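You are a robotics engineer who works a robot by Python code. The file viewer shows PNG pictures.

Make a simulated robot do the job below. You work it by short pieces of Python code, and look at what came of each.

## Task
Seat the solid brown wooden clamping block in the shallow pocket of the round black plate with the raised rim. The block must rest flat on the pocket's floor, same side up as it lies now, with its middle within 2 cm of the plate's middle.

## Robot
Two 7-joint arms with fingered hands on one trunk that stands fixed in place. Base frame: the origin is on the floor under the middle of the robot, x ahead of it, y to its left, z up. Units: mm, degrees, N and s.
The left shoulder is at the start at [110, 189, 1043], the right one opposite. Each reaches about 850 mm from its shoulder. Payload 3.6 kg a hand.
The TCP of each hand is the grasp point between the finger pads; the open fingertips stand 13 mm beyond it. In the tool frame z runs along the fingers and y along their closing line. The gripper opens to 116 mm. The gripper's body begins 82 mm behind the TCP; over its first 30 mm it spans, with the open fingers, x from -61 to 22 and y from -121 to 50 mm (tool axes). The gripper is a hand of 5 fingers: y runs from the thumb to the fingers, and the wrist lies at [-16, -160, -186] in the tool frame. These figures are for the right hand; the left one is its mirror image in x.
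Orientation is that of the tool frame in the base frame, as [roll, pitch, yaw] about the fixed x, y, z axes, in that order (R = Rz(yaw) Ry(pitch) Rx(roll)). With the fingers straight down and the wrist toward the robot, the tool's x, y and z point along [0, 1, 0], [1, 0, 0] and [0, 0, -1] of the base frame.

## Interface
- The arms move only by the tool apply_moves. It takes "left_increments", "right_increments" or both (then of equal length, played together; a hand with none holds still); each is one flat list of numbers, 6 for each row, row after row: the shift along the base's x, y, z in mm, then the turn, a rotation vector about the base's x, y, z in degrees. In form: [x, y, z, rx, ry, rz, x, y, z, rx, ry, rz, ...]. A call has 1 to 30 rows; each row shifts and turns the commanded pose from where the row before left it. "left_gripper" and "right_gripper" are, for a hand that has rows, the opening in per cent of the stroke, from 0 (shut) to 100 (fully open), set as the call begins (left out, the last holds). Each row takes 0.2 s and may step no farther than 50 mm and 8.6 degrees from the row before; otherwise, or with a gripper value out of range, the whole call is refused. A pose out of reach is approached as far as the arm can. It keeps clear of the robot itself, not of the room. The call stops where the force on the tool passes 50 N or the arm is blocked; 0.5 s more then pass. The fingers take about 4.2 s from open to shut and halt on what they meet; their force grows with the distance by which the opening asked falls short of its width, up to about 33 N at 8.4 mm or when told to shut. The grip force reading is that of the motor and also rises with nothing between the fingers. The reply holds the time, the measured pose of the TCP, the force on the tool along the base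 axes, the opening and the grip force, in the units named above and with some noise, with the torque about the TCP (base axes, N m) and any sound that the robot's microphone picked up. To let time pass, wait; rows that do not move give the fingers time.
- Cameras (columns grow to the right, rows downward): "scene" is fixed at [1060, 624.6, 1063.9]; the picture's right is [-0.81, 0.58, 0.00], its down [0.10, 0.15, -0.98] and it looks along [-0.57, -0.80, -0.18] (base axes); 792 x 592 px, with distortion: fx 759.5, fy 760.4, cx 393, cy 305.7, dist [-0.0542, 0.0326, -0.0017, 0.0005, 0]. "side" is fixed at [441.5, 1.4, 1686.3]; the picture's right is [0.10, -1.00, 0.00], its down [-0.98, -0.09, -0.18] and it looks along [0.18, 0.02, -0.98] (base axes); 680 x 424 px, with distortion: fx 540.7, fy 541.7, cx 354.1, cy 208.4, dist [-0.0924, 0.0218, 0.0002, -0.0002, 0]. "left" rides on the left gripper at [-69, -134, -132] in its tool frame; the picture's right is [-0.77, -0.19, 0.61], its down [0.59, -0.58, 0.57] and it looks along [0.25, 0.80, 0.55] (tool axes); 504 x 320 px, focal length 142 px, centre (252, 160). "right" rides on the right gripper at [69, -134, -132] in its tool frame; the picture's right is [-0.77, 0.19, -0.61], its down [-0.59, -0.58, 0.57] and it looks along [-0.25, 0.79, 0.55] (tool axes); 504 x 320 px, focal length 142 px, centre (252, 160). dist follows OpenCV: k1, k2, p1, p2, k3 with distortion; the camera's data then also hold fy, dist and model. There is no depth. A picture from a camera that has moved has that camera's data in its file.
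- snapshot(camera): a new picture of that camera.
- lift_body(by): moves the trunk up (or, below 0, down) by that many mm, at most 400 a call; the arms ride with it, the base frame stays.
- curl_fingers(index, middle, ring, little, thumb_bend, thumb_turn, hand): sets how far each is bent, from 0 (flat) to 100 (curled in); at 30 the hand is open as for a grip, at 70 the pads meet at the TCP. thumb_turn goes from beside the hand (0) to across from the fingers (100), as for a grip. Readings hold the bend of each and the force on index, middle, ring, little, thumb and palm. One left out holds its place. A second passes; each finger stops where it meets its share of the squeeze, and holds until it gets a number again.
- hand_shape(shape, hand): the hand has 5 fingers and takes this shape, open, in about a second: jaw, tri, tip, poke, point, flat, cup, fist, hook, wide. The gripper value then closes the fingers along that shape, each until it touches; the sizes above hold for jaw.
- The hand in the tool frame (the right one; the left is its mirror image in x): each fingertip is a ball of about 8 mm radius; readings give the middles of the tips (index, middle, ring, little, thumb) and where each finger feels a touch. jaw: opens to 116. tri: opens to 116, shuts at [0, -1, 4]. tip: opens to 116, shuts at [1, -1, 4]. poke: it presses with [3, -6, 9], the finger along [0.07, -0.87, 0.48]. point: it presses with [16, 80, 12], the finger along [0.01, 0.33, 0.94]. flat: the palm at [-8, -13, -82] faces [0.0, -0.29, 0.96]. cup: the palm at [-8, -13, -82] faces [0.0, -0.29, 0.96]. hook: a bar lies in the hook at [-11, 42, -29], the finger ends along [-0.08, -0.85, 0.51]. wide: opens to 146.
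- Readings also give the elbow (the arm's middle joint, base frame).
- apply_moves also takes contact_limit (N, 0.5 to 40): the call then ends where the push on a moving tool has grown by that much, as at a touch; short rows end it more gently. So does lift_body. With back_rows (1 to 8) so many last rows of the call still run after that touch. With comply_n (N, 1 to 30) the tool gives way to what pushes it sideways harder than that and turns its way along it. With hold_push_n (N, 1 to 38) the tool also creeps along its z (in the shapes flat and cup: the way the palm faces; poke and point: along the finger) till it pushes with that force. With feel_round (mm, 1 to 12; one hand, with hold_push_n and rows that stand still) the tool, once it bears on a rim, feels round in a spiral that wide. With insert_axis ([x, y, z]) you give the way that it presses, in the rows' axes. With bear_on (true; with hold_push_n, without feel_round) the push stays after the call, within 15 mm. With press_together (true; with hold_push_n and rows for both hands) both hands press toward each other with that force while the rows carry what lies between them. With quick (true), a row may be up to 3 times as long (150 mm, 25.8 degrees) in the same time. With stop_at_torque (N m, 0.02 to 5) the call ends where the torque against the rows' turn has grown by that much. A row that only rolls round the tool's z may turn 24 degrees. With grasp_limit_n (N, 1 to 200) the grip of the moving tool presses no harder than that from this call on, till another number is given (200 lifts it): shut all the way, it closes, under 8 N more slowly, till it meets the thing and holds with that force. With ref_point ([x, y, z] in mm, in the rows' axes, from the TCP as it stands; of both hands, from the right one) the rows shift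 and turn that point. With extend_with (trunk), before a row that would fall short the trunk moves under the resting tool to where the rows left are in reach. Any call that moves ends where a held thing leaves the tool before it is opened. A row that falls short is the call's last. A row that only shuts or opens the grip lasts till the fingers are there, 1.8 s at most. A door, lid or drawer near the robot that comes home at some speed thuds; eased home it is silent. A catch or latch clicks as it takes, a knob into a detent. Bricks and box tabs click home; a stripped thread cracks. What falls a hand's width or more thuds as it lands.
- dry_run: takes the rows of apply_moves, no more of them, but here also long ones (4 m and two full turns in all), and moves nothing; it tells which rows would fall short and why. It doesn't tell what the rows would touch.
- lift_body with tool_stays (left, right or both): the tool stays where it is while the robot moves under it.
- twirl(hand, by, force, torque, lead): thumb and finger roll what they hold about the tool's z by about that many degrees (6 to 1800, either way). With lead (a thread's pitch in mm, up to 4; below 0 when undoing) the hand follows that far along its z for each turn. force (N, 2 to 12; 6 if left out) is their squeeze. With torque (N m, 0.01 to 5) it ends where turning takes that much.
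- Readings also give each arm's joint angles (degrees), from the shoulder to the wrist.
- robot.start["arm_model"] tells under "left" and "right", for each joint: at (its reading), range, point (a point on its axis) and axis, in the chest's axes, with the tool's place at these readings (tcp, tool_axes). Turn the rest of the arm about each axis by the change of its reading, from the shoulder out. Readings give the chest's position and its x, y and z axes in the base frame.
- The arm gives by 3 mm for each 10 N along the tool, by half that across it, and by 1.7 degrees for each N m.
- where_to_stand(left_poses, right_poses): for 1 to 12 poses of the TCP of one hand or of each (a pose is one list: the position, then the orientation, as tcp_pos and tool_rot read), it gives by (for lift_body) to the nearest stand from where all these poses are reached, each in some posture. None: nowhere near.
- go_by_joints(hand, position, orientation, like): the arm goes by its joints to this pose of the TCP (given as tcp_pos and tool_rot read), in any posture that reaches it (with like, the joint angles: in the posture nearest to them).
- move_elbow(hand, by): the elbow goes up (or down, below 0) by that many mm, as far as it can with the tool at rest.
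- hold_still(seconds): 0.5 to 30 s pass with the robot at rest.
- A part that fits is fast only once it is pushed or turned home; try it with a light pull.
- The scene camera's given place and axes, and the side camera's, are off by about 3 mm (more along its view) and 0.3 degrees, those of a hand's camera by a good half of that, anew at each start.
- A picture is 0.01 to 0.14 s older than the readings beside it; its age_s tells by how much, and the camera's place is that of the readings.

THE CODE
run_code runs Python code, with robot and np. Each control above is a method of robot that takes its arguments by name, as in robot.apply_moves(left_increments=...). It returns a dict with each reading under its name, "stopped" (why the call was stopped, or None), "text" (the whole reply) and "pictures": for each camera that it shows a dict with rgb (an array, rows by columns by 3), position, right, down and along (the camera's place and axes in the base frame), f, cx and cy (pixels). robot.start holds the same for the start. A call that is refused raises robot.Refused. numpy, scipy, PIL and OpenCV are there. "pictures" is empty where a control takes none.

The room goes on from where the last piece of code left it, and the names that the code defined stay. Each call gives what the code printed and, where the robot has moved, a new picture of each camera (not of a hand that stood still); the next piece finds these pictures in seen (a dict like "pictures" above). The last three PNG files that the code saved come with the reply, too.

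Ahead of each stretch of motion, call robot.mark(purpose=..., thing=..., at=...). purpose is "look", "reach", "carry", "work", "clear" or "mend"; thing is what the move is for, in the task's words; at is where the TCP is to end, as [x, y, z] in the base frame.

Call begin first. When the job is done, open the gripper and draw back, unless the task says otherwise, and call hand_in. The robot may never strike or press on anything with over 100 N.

Request:
begin()

```text
The code runs in /workdir/runs/start0.
time: 0.0
left_tcp_pos: [540.2, 210.6, 1026.3]
left_tool_rot: [-180.0, 0.0, 90.0]
left_contact_force: [0.2, -0.5, 0.3]
left_wrist_torque: [0.05, 0.01, 0.0]
left_finger_gap: 116.0
left_grip_force: 0.0
left_shape: jaw
left_bend: [30.0, 30.0, 30.0, 30.0, 30.0, 98.0]
left_finger forces: [0.0, 0.1, 0.1, 0.0, 0.0, 0.0]
left_fingertips: [[-9.2, 66.2, 5.6], [10.7, 66.7, 4.9], [28.1, 66.2, 0.4], [44.3, 66.5, -20.1], [0.0, -67.2, 3.9]]
left_joint angles: [67.2, 60.0, -2.0, 127.1, 58.9, -114.9, 48.3]
left_elbow: [330.4, 409.4, 993.6]
right_tcp_pos: [516.1, -186.5, 1027.9]
right_tool_rot: [179.9, 0.0, 89.9]
right_contact_force: [0.5, 0.2, -0.4]
right_wrist_torque: [-0.01, 0.0, -0.03]
right_finger_gap: 115.8
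right_grip_force: 0.0
right_shape: jaw
right_bend: [30.0, 30.0, 30.0, 30.0, 30.0, 98.0]
right_finger forces: [0.0, 0.1, 0.1, 0.0, 0.1, 0.0]
right_fingertips: [[8.7, 66.4, 4.8], [-9.9, 65.8, 4.9], [-28.1, 65.9, 0.2], [-43.8, 66.0, -19.7], [0.4, -67.3, 4.0]]
right_joint angles: [74.0, 72.5, -14.0, 132.1, 69.3, -106.0, 61.9]
right_elbow: [301.8, -436.0, 1053.3]
trunk travel left (down, up): [-233.0, 530.0]
chest position: [70.4, -1.2, 1040.6]
chest axes: [[0.9725, -0.0002, -0.2329], [0.0002, 1.0, 0.0], [0.2329, 0.0, 0.9725]]
at 0 s; pictures: scene, right, left, side
```

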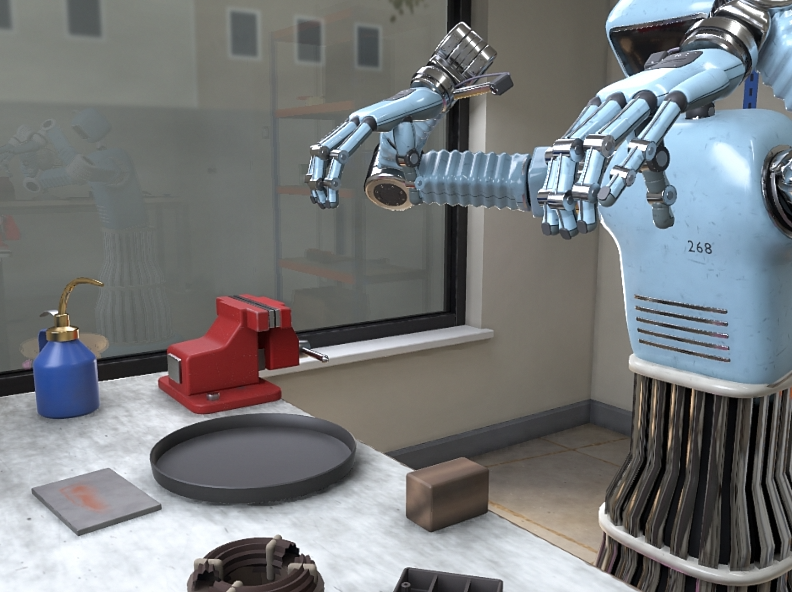

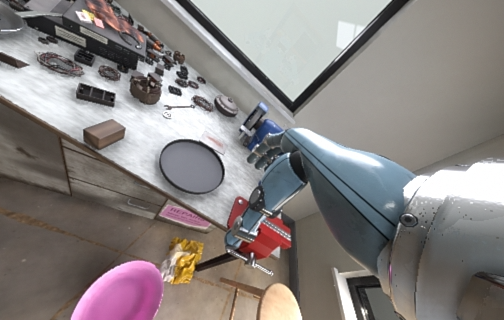

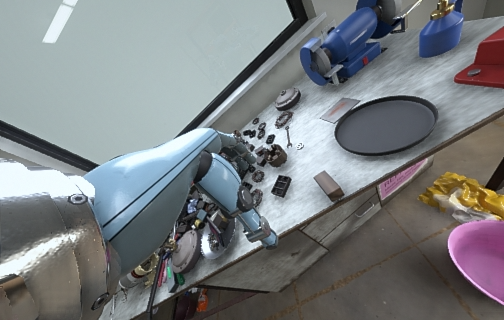

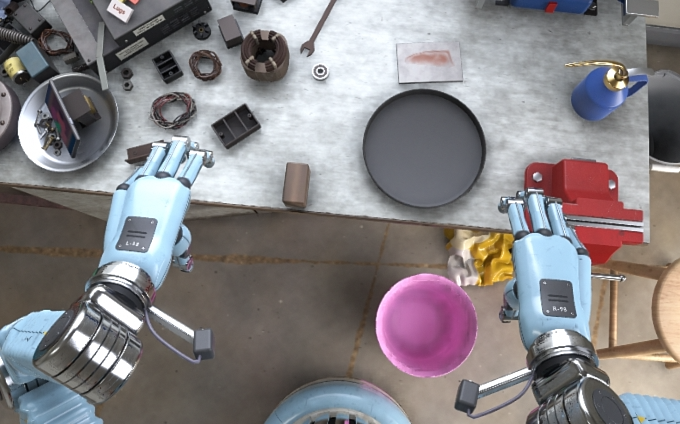

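```python
from PIL import Image
import cv2
P=robot.start['pictures']
for k,v in P.items(): print(k,{a:(b if a!='rgb' else b.shape) for a,b in v.items()})
def crop(p,box,s,name):
    im=Image.fromarray(p['rgb']).crop(box); im=im.resize((im.width*s,im.height*s),Image.BICUBIC); im.save(name)
crop(P['side'],(250,130,350,230),9,'a.png')
crop(P['scene'],(390,440,510,545),8,'b.png')
crop(P['side'],(0,0,340,230),4,'c.png')
print(robot.start['arm_model'])
```

```text
scene {'position': array([1060. ,  624.6, 1063.9]), 'right': array([-0.8135,  0.5816,  0.    ]), 'down': array([ 0.1049,  0.1468, -0.9836]), 'along': array([-0.572 , -0.8001, -0.1804]), 'f': 759.5, 'cx': 393.0, 'cy': 305.7, 'fy': 760.4, 'dist': array([-0.0542,  0.0326, -0.0017,  0.0005,  0.    ]), 'model': 'radial', 'age_s': 0.049, 'rgb': (592, 792, 3)}
right {'position': array([ 381.5, -117.5, 1162.1]), 'right': array([ 0.186 , -0.7698,  0.6105]), 'down': array([-0.5772, -0.5885, -0.5662]), 'along': array([ 0.7951, -0.247 , -0.5539]), 'f': 142.0, 'cx': 252.0, 'cy': 160.0, 'age_s': 0.03, 'rgb': (320, 504, 3)}
left {'position': array([ 406.4,  140.6, 1156.9]), 'right': array([-0.187 , -0.7679, -0.6127]), 'down': array([-0.5779,  0.5903, -0.5636]), 'along': array([ 0.7945,  0.2487, -0.5541]), 'f': 142.0, 'cx': 252.0, 'cy': 160.0, 'age_s': 0.033, 'rgb': (320, 504, 3)}
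side {'position': array([4.4150e+02, 1.4000e+00, 1.6863e+03]), 'right': array([ 0.0955, -0.9954,  0.    ]), 'down': array([-0.9797, -0.094 , -0.1773]), 'along': array([ 0.1765,  0.0169, -0.9841]), 'f': 540.7, 'cx': 354.1, 'cy': 208.4, 'fy': 541.7, 'dist': array([-0.0924,  0.0218,  0.0002, -0.0002,  0.    ]), 'model': 'radial', 'age_s': 0.026, 'rgb': (424, 680, 3)}
{'left': {'at': [67.23, 60.04, -1.99, 127.11, 58.94, -114.93, 48.29], 'range': [[-66.0, 170.0], [-23.0, 147.0], [-147.0, 147.0], [2.0, 144.0], [-164.0, 164.0], [-115.0, 115.0], [-172.0, 172.0]], 'point': [[19.6, 124.6, 0.1], [38.1, 189.0, 11.8], [101.4, 257.6, 5.3], [260.9, 409.3, 15.2], [276.2, 358.8, 96.2], [260.1, 226.2, 239.4], [308.5, 226.2, 213.2]], 'axis': [[0.0001, -0.9553, -0.2955], [0.3867, -0.2725, 0.881], [-0.676, -0.7336, 0.0698], [0.6134, -0.6127, -0.4983], [0.0822, 0.677, -0.7313], [-0.3564, -0.6653, -0.656], [-0.8787, -0.0001, 0.4775]], 'slides': [False, False, False, False, False, False, False], 'tcp': [459.3, 210.0, 95.6], 'tool_axes': [[0.0, 1.0, 0.0001], [0.9725, 0.0, 0.2331], [0.2331, 0.0001, -0.9725]]}, 'right': {'at': [73.96, 72.46, -14.03, 132.08, 69.33, -106.02, 61.89], 'range': [[-66.0, 170.0], [-23.0, 147.0], [-147.0, 147.0], [2.0, 144.0], [-164.0, 164.0], [-115.0, 115.0], [-172.0, 172.0]], 'point': [[19.6, -124.6, 0.1], [38.9, -188.3, 14.0], [90.1, -266.2, 22.6], [223.1, -436.4, 66.1], [241.5, -368.6, 132.6], [236.4, -202.6, 236.3], [284.7, -202.6, 210.0]], 'axis': [[-0.0001, -0.9553, 0.2955], [-0.2759, -0.284, -0.9183], [0.5474, -0.8317, 0.0927], [-0.6996, -0.394, 0.5961], [-0.0261, 0.8477, 0.5298], [0.4212, -0.4713, 0.7749], [0.8786, -0.0001, -0.4776]], 'slides': [False, False, False, False, False, False, False], 'tcp': [435.5, -186.4, 92.4], 'tool_axes': [[0.0001, 1.0, 0.0], [0.9725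, -0.0001, 0.2329], [0.2329, 0.0, -0.9725]]}}
at 0 s; pictures: a.png, b.png, c.png
```

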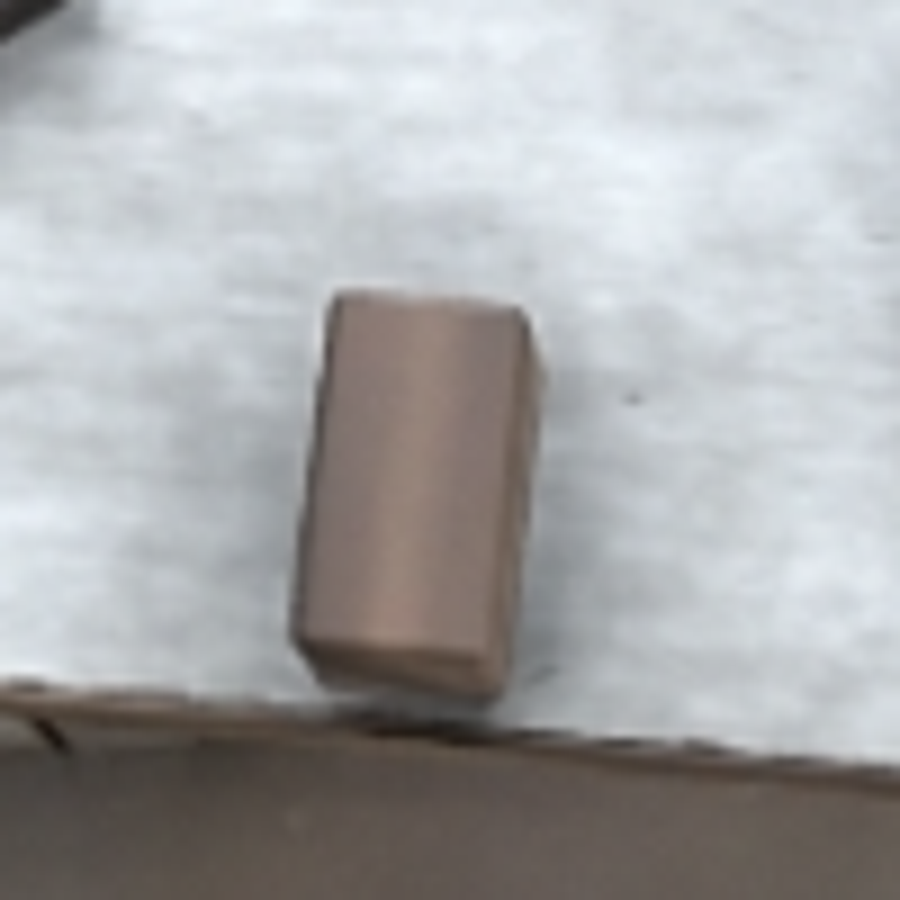

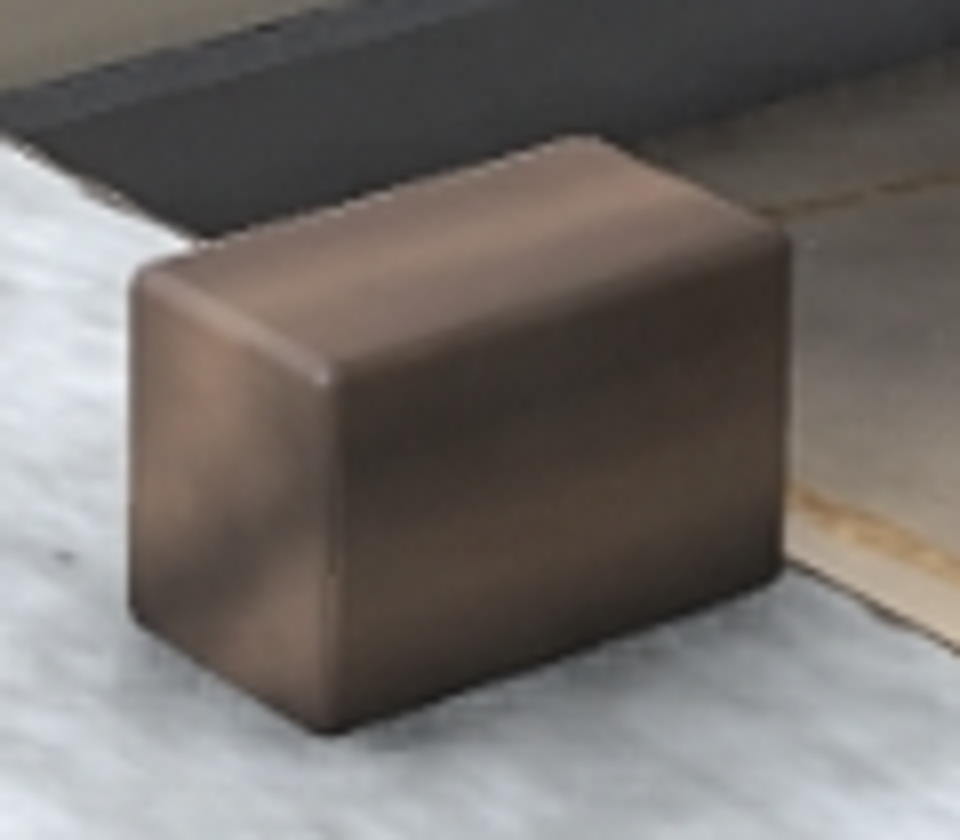

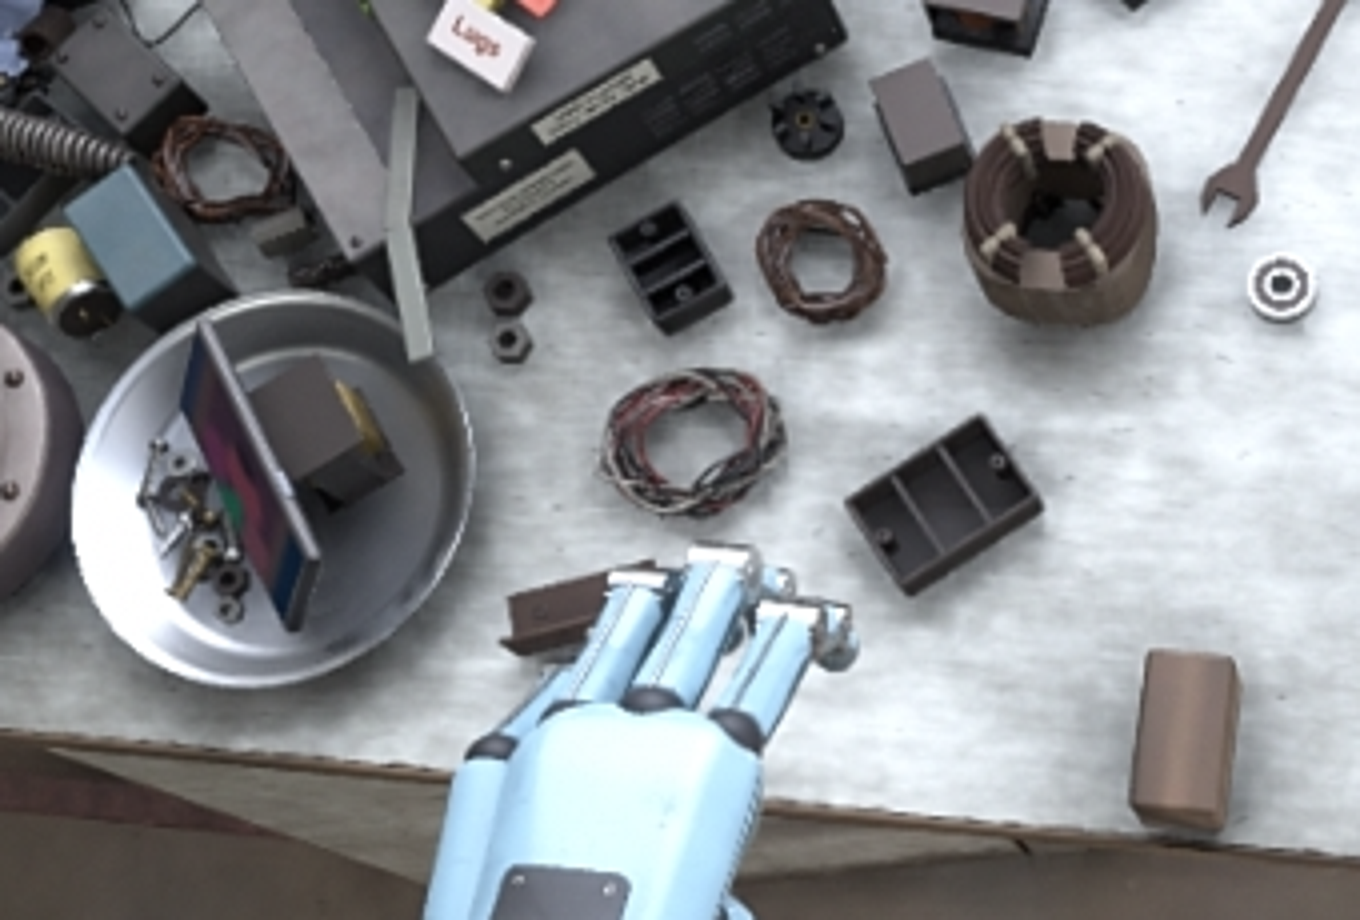

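```python
from scipy.optimize import least_squares
from scipy.spatial.transform import Rotation as Rot
def KD(p):
    K=np.array([[p['f'],0,p['cx']],[0,p.get('fy',p['f']),p['cy']],[0,0,1.]]); return K,np.array(p.get('dist',np.zeros(5)),float)
def ray(p,uv):
    K,D=KD(p); x,y=cv2.undistortPoints(np.array([[uv]],float),K,D)[0,0]
    d=x*np.array(p['right'])+y*np.array(p['down'])+np.array(p['along']); return np.array(p['position'],float),d/np.linalg.norm(d)
def proj(p,X):
    X=np.atleast_2d(X).astype(float); R=np.array([p['right'],p['down'],p['along']]); K,D=KD(p)
    c=(X-np.array(p['position']))@R.T
    return cv2.projectPoints(c,np.zeros(3),np.zeros(3),K,D)[0][:,0]
def tri(obs):
    A=np.zeros((3,3));b=np.zeros(3);rs=[ray(p,uv) for p,uv in obs]
    for o,d in rs:
        M=np.eye(3)-np.outer(d,d);A+=M;b+=M@o
    X=np.linalg.solve(A,b); return X,[round(float(np.linalg.norm(np.cross(X-o,d))),1) for o,d in rs]
def onz(p,uv,z):
    o,d=ray(p,uv); return o+d*(z-o[2])/d[2]
sd=lambda x,y:(250+x/9-.5,130+y/9-.5)
sc=lambda x,y:(390+x/8-.5,440+y/8-.5)
pairs={'far-left top':(sd(328,286),sc(333,378)),'far-right top':(sd(529,305),sc(127,268)),'near-right top':(sd(493,660),sc(585,128)),'near-left top':(sd(291,640),sc(797,232)),'near-left bot':(sd(315,686),sc(787,578))}
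for k,(a,b) in pairs.items(): print(k,tri([(P['side'],a),(P['scene'],b)]))
crop(P['side'],(350,75,500,225),7,'a.png')
crop(P['scene'],(135,395,375,520),6,'b.png')
crop(P['left'],(300,80,450,220),7,'c.png')
```

```text
far-left top (array([672.86596048, 140.68461102, 790.3694226 ]), [0.4, 0.4])
far-right top (array([672.66232088, 102.30478848, 789.95598283]), [0.1, 0.1])
near-right top (array([603.58529366, 101.40220437, 790.61182902]), [0.0, 0.0])
near-left top (array([603.98201259, 139.59147854, 790.19535172]), [0.2, 0.2])
near-left bot (array([603.55756278, 139.99140886, 747.14547789]), [0.8, 0.8])
at 0 s; pictures: a.png, b.png, c.png
```

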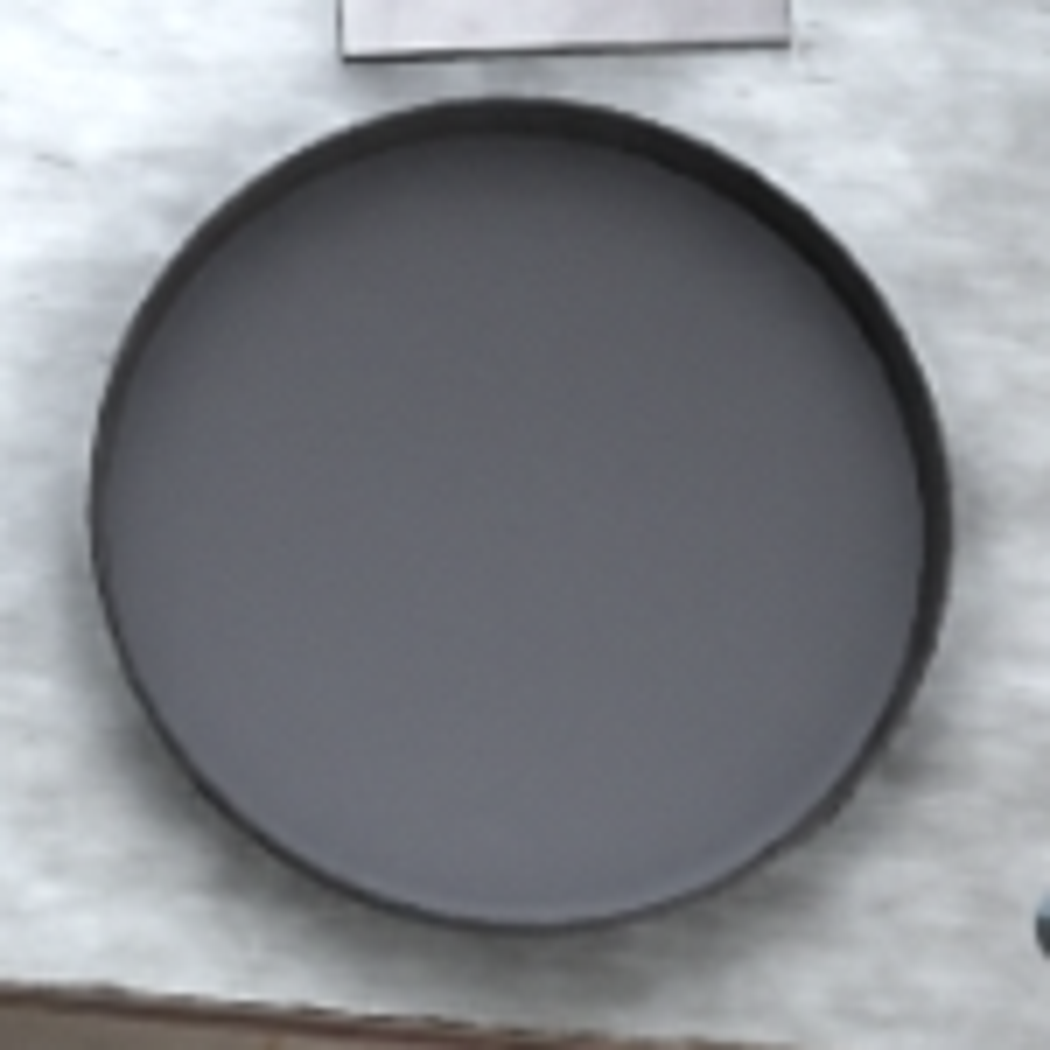

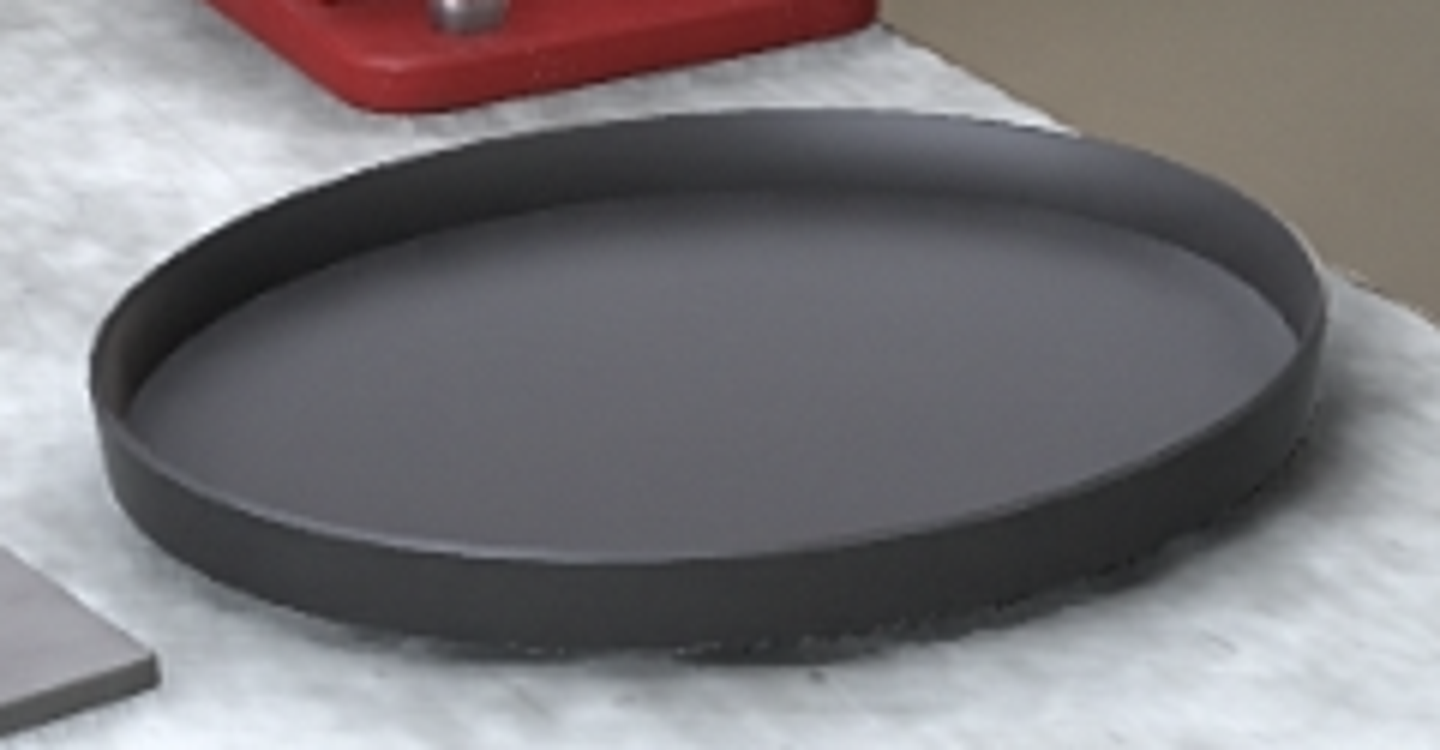

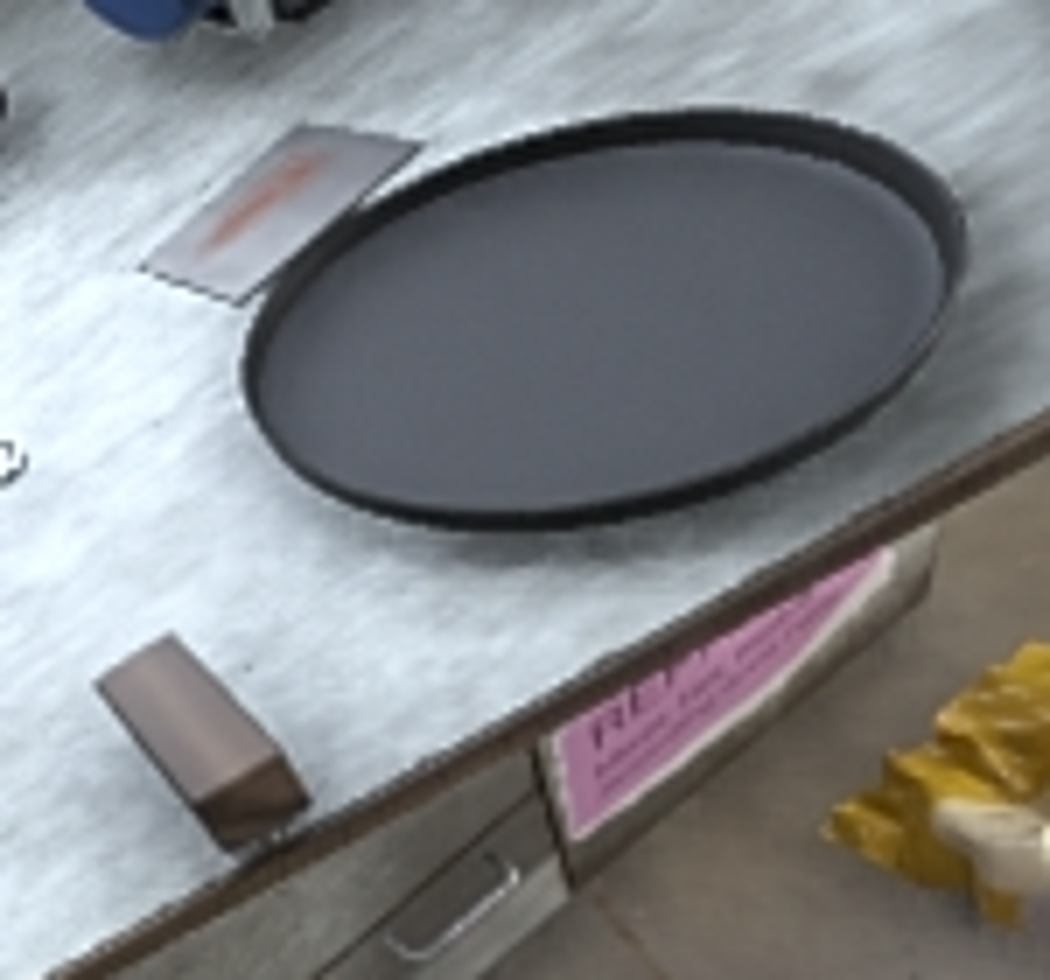

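```python
s2=lambda x,y:(350+x/7-.5,75+y/7-.5)
c2=lambda x,y:(135+x/6-.5,395+y/6-.5)
rim_side=[s2(*q) for q in [(510,96),(88,500),(953,530),(530,938),(210,215),(820,220),(215,815),(830,815)]]
rim_sc=[c2(*q) for q in [(88,380),(1328,300),(830,108),(400,161),(200,240),(1150,160),(620,563),(300,530),(1000,510),(1220,425)]]
def res(v):
    return [np.linalg.norm(onz(P['side'],q,v[2])[:2]-v[:2])-v[3] for q in rim_side]+[np.linalg.norm(onz(P['scene'],q,v[2])[:2]-v[:2])-v[3] for q in rim_sc]
r=least_squares(res,[700,-90,770,105]);print(r.x,np.round(r.fun,1)); plate=r.x
fl_side=[s2(*q) for q in [(510,133),(922,530),(800,243),(230,232)]]
fl_sc=[c2(*q) for q in [(128,412),(300,275),(560,207),(830,190),(1100,222),(1295,340)]]
def res2(v):
    return [np.linalg.norm(onz(P['side'],q,v[0])[:2]-plate[:2])-v[1] for q in fl_side]+[np.linalg.norm(onz(P['scene'],q,v[0])[:2]-plate[:2])-v[1] for q in fl_sc]
r=least_squares(res2,[750,100]);print(r.x,np.round(r.fun,1))
# block bottom from scene
for nm,xy,uv in [('FL',(672.9,140.7),sc(330,742)),('FR',(672.7,102.3),sc(127,618)),('NL',(604,139.6),sc(787,578))]:
    o,d=ray(P['scene'],uv); t=np.dot(np.array(xy)-o[:2],d[:2])/np.dot(d[:2],d[:2]); print(nm,o+t*d)
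for q in [(100,193),(300,211),(450,226)]: print(onz(P['side'],q,746))
for nm,q,z in [('box',(259,126),765),('box',(227,148),765),('stator',(266,52),810),('bearing',(320,72),755),('vise',(526,165),760)]: print(nm,onz(P['side'],q,z))
for yaw in (90,60,30,0,-20):
    for hand in ('left',):
        print(yaw, robot.where_to_stand(left_poses=[[638,121,770,180,0,yaw],[plate[0],plate[1],774,180,0,yaw]])['text'])
for yaw in (90,135,180):
    print('R',yaw, robot.where_to_stand(right_poses=[[638,121,770,180,0,yaw],[plate[0],plate[1],774,180,0,yaw]])['text'])
```

```text
[729.00607449 -95.8305704  767.10768636 110.17795237] [-0.7 -0.  -0.9  1.3 -0.4 -0.8  2.5 -0.5  0.  -0.8  2.6  0.7 -0.4 -2.9
  1.5  1.4 -1.1 -1.5]
[752.33102089 105.68020357] [-0.3 -0.9  1.6  0.7 -0.1  1.4  0.7 -1.  -0.9 -1.1]
FL [673.07277044 140.56189189 747.47372014]
FR [672.63622305 102.34730446 746.98476261]
NL [604.16377757 139.44611944 747.17542302]
[594.39133444 478.68825216 746.        ]
[596.37741298 112.26542975 746.        ]
[ 594.97674582 -153.68105295  746.        ]
box [739.36155405 200.88068359 765.        ]
box [693.60253658 252.57577843 765.        ]
stator [861.20216481 197.02681705 810.        ]
bearing [856.69198412 104.40876833 755.        ]
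vise [ 715.14540135 -280.55434416  760.        ]
90 by: -200.0
60 by: -100.0
30 by: -200.0
0 by: None
-20 by: None
R 90 by: 0.0
R 135 by: -100.0
R 180 by: -200.0
at 0 s; pictures: scene, side
```

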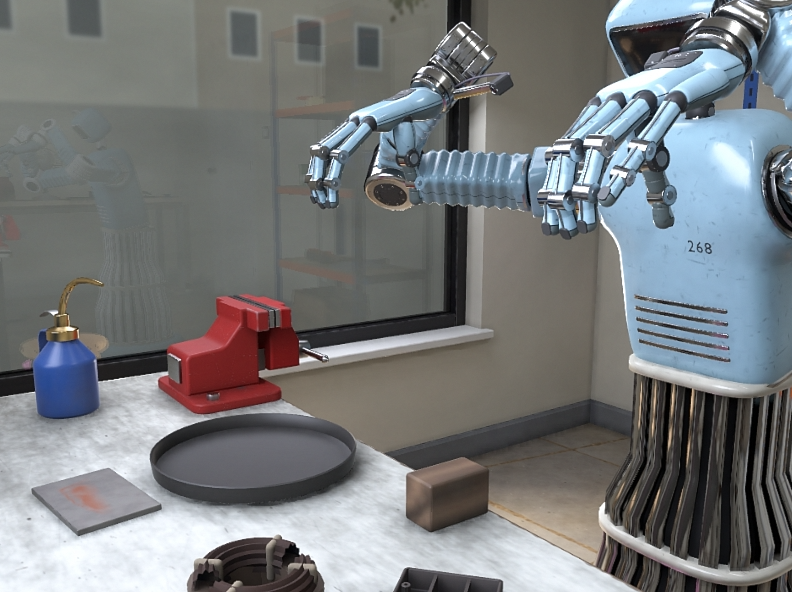

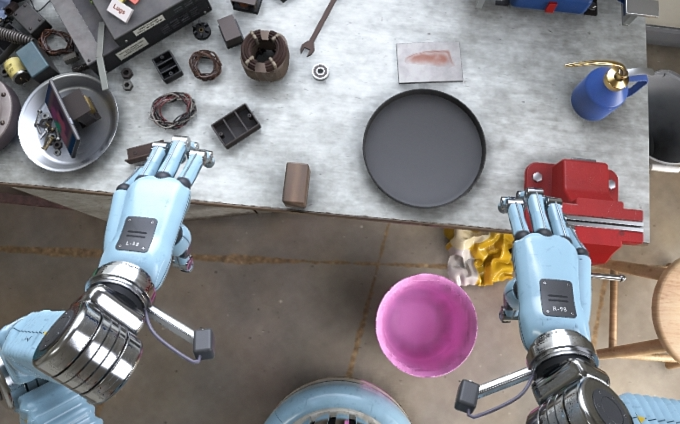

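```python
R0=np.array(robot.start['right_tcp_pos']);L0=np.array(robot.start['left_tcp_pos'])
def rows_from(p0,pts,rots=None):
    out=[];p=np.array(p0,float)
    for i,q in enumerate(pts):
        q=np.array(q,float); out+=list(q-p)+list(rots[i] if rots else (0,0,0)); p=q
    return [float(x) for x in out]
pts=[(590,-30,900),(635,95,825),(638,121,800),(638,121,772),(638,121,805),(680,20,830),(729,-96,810),(729,-96,775),(729,-96,850),(640,-150,930)]
print(robot.dry_run(right_increments=rows_from(R0,pts))['text'])
pts=[(620,135,900),(638,121,820),(638,121,772),(638,121,805),(680,20,830),(729,-96,810),(729,-96,775)]
print(robot.dry_run(left_increments=rows_from(L0,pts,[(0,0,0)]*4+[(0,0,-15)]*2+[(0,0,0)]))['text'])
```

```text
every row is in reach
right fingertips at the last pose, as now bent (base frame): [[705.0, -141.0, 926.0], [705.0, -160.0, 926.0], [705.0, -178.0, 931.0], [705.0, -194.0, 951.0], [572.0, -150.0, 927.0]]
every row is in reach
left fingertips at the last pose, as now bent (base frame): [[781.0, -137.0, 770.0], [790.0, -121.0, 770.0], [799.0, -105.0, 775.0], [807.0, -92.0, 795.0], [670.0, -63.0, 771.0]]
at 0 s; pictures: scene, side
```

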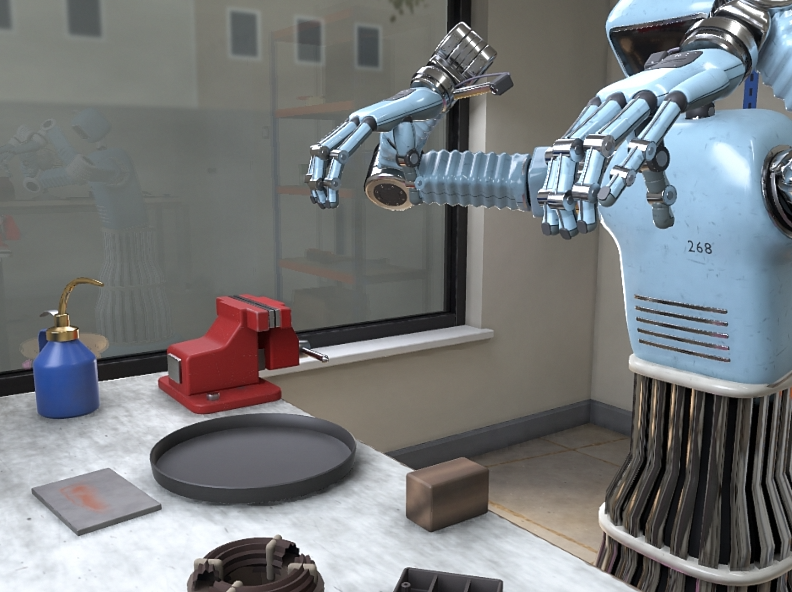

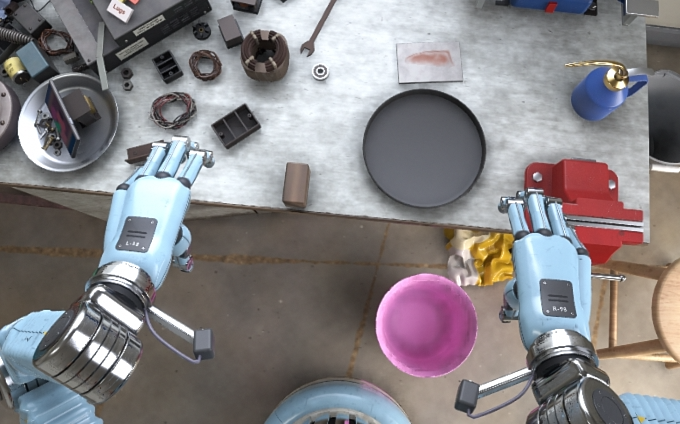

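```python
def bez(ctrl,n,rot=(0,0,0),ease=0.8):
    ctrl=np.array(ctrl,float); ts=np.linspace(0,1,400)
    from math import comb
    k=len(ctrl)-1
    C=sum(comb(k,i)*((1-ts)**(k-i)*ts**i)[:,None]*ctrl[i] for i in range(k+1))
    s=np.r_[0,np.cumsum(np.linalg.norm(np.diff(C,axis=0),axis=1))]; s/=s[-1]
    u=np.linspace(0,1,n+1); u=ease*(.5-.5*np.cos(np.pi*u))+(1-ease)*u
    pts=np.array([np.interp(u,s,C[:,j]) for j in range(3)]).T
    rows=np.c_[np.diff(pts,axis=0),np.outer(np.diff(u),rot)]
    return [float(x) for x in rows.ravel()],pts
B=np.array([638.3,121.0])
robot.mark(purpose="reach",thing="solid brown wooden clamping block",at=[638.3,121,777])
r=robot.hand_shape(shape='tri',hand='left'); print(r['left_fingertips'],r['left_tcp_pos'])
rows,pts=bez([r['left_tcp_pos'],[B[0],B[1],905],[B[0],B[1],815]],9,rot=(0,0,0.8))
r=robot.apply_moves(left_increments=rows,left_gripper=88); print(r['text'])
Q=r['pictures']
crop(Q['side'],(230,120,370,260),7,'a.png')
crop(Q['scene'],(350,330,580,560),4,'b.png')
```

```text
[[-10.4, 65.3, 5.4], [10.7, 66.7, 4.9], [25.5, -25.1, -45.0], [37.4, -28.2, -51.2], [0.0, -67.2, 3.9]] [540.1, 210.7, 1026.4]
time: 3.2
left_tcp_pos: [638.0, 120.0, 817.7]
left_tool_rot: [-179.9, 0.1, 90.7]
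left_contact_force: [-0.3, 0.2, -0.5]
left_wrist_torque: [0.03, 0.01, -0.02]
left_finger_gap: 100.5
left_grip_force: 0.1
left_shape: tri
left_bend: [35.0, 35.0, 95.0, 96.0, 35.0, 98.0]
left_finger forces: [0.0, 0.0, 0.1, 0.1, 0.1, 0.0]
left_fingertips: [[-9.6, 59.6, 4.3], [9.6, 58.6, 4.8], [26.6, -26.5, -51.0], [36.7, -28.7, -60.3], [-0.5, -59.3, 1.5]]
left_joint angles: [58.6, 48.4, -36.0, 114.5, 28.0, -86.5, 57.9]
left_elbow: [331.4, 368.1, 913.6]
right_tcp_pos: [516.6, -186.5, 1027.6]
right_tool_rot: [179.9, 0.0, 89.9]
right_contact_force: [-0.8, -0.3, 0.1]
right_wrist_torque: [0.01, 0.03, -0.04]
right_finger_gap: 115.8
right_grip_force: 0.1
right_shape: jaw
right_bend: [30.0, 30.0, 30.0, 30.0, 30.0, 98.0]
right_finger forces: [0.0, 0.1, 0.1, 0.0, 0.0, 0.1]
right_fingertips: [[8.7, 66.4, 4.8], [-9.9, 65.8, 4.9], [-28.1, 65.9, 0.2], [-43.8, 66.0, -19.7], [0.4, -67.3, 4.0]]
right_joint angles: [74.0, 72.4, -14.1, 132.0, 69.3, -106.0, 61.8]
right_elbow: [301.3, -435.3, 1052.7]
left joints allow a turn about the tool's z of: [110.0, -100.0]
trunk travel left (down, up): [-233.0, 530.0]
chest position: [70.5, -1.3, 1040.4]
chest axes: [[0.9724, 0.0001, -0.2332], [-0.0001, 1.0, 0.0001], [0.2332, 0.0, 0.9724]]
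Traceback (most recent call last):
  File "code5", line 18, in <module>
    crop(Q['side'],(230,120,370,260),7,'a.png')
         ~^^^^^^^^
KeyError: 'side'
at 3 s; pictures: scene, left, side
```

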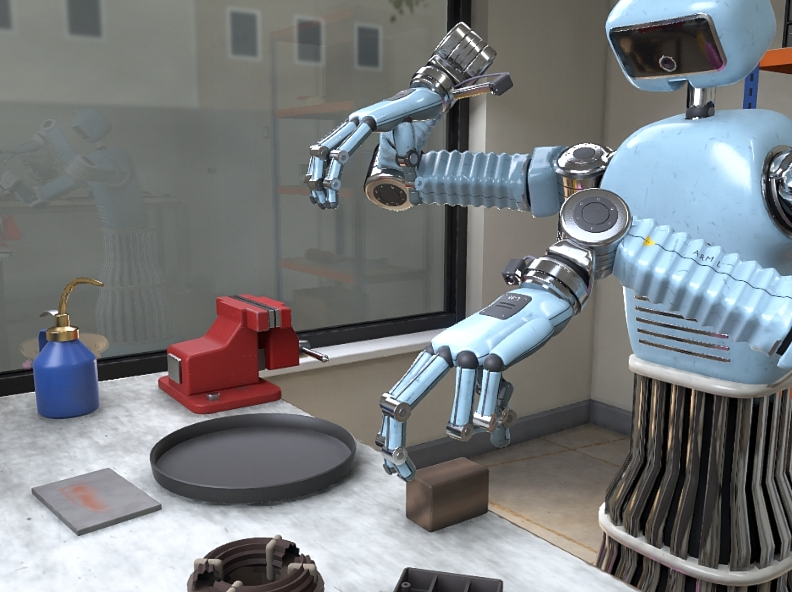

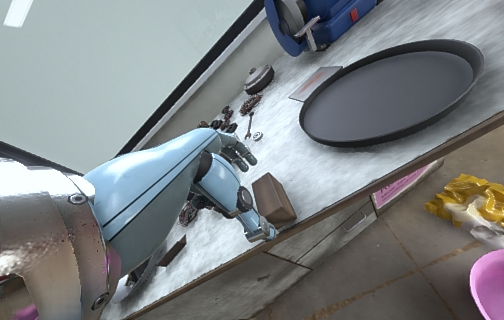

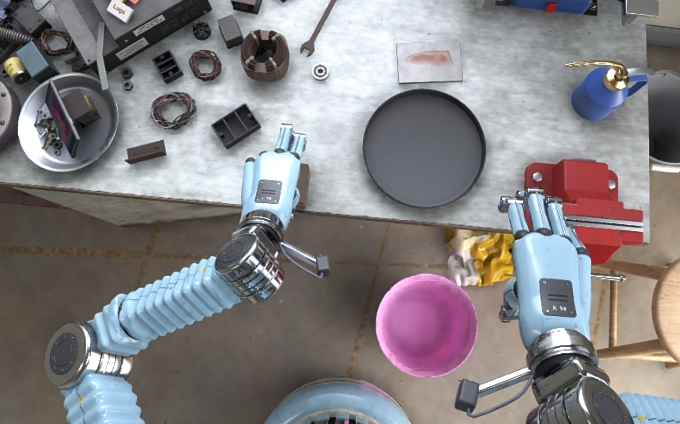

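```python
from PIL import ImageDraw
def boxpts(c,yaw=0.8,dims=(69,38.3,43.3)):
    R=Rot.from_euler('z',yaw,degrees=True).as_matrix()
    return np.array([np.array(c)+R@(np.array([sx,sy,sz])*np.array(dims)/2) for sx in(-1,1) for sy in(-1,1) for sz in(-1,1)])
E=[(i,j) for i in range(8) for j in range(i+1,8) if bin(i^j).count('1')==1]
def overlay(p,box,s,name,bp=None,pts=None):
    im=Image.fromarray(p['rgb']).crop(box); im=im.resize((im.width*s,im.height*s),Image.BICUBIC); d=ImageDraw.Draw(im)
    f=lambda X:(proj(p,X)+.5-np.array(box[:2]))*s
    if bp is not None:
        u=f(bp)
        for i,j in E: d.line([tuple(u[i]),tuple(u[j])],fill=(0,255,0))
    if pts is not None:
        for q in f(pts): d.ellipse([q[0]-3,q[1]-3,q[0]+3,q[1]+3],fill=(255,0,0))
    im.save(name)
def tips(r):
    return np.array(r['left_tcp_pos'])+np.array(r['left_fingertips'])@Rot.from_euler('xyz',r['left_tool_rot'],degrees=True).as_matrix().T
bp=boxpts([*B,768.7]); print(tips(r))
overlay(seen['left'],(200,120,330,250),7,'a.png',bp,tips(r))
overlay(seen['scene'],(360,380,540,550),5,'b.png',bp,tips(r))
overlay(seen['side'],(240,115,340,225),8,'c.png',bp,tips(r))
```

```text
[[697.70533385 111.12108565 813.31274684]
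 [696.46998197 130.30652631 812.78098338]
 [611.264963   146.36439744 868.69967004]
 [608.95777097 156.45318625 877.98585361]
 [578.70803636 118.77310188 816.30437505]]
at 3 s; pictures: a.png, b.png, c.png
```

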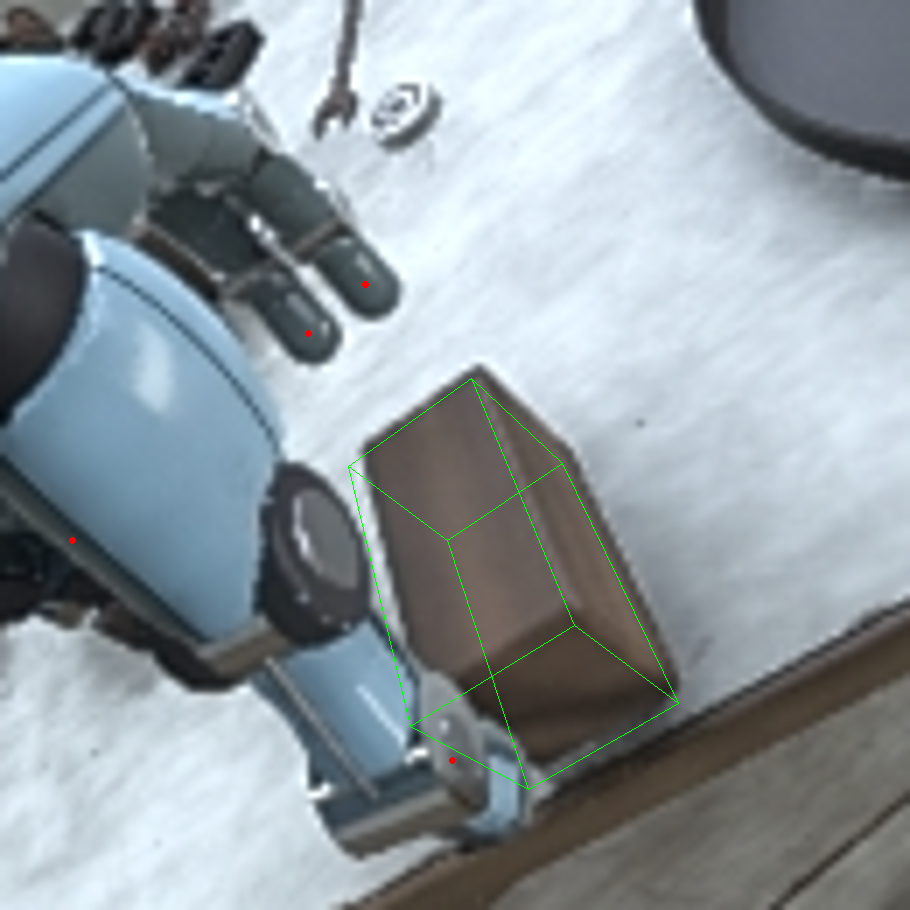

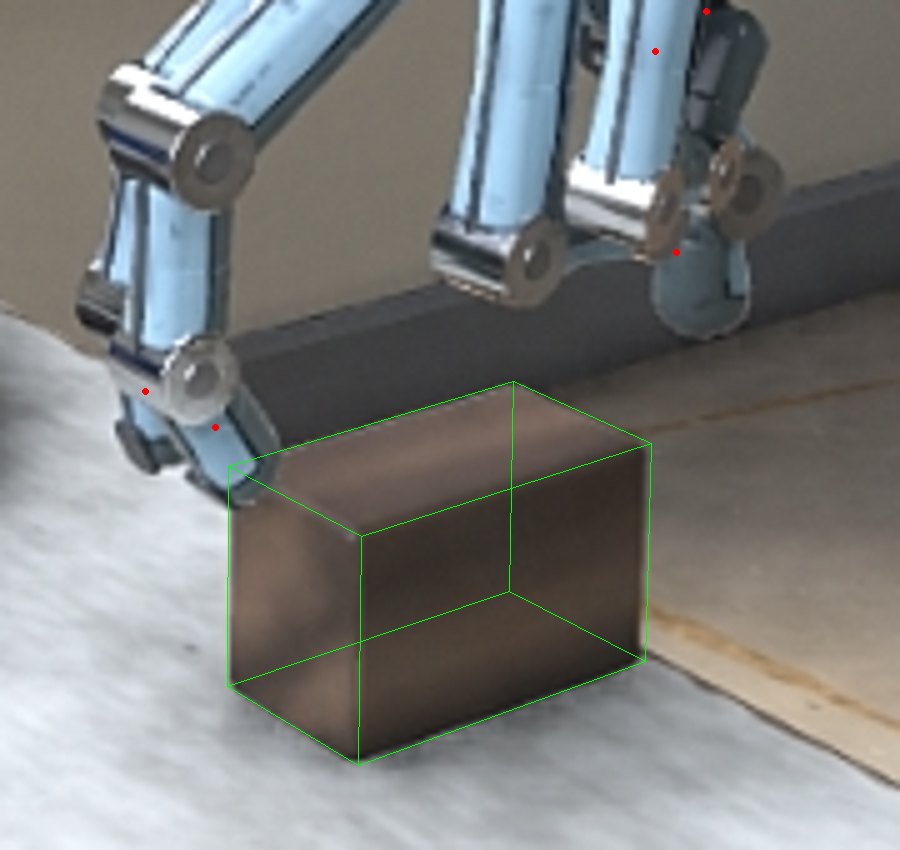

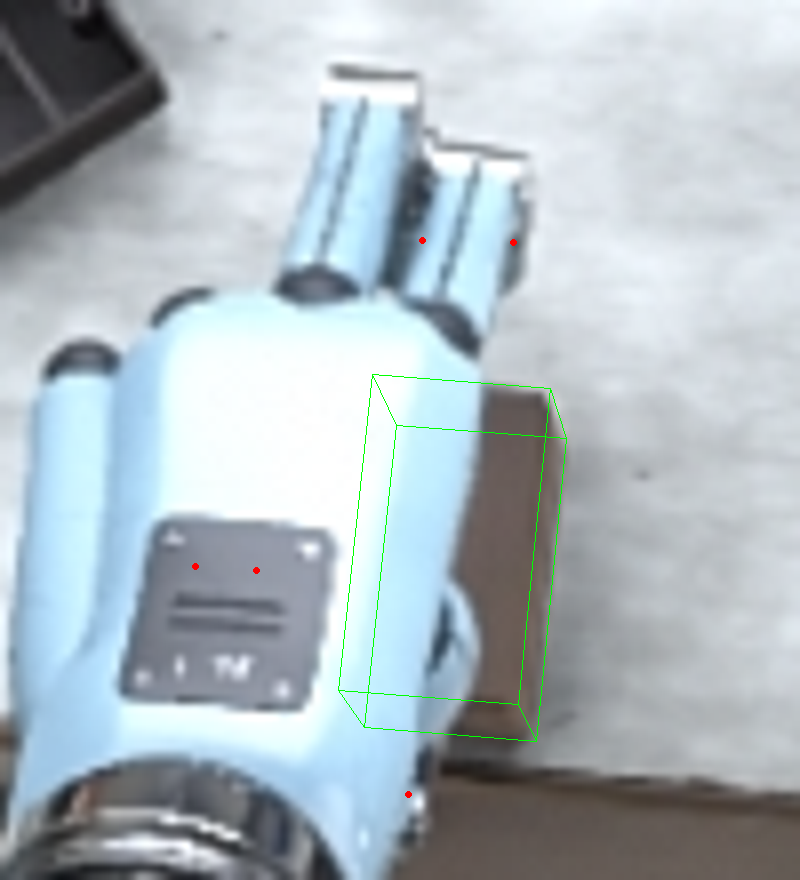

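```python
S1=dict(seen)
sn=robot.snapshot(camera='scene'); print(sn.keys()); print(sn['text'])
overlay(S1['left'],(240,165,310,235),13,'a.png')
overlay(sn['pictures']['scene'],(365,400,535,500),8,'b.png',None,tips(r))
rt=np.array(r['right_tcp_pos'])+np.array(r['right_fingertips'])@Rot.from_euler('xyz',r['right_tool_rot'],degrees=True).as_matrix().T
overlay(sn['pictures']['scene'],(290,130,440,230),8,'c.png',None,rt)
```

```text
dict_keys(['stopped', 'text', 'taken', 'pictures'])
taken
at 3 s; pictures: a.png, b.png, c.png
```

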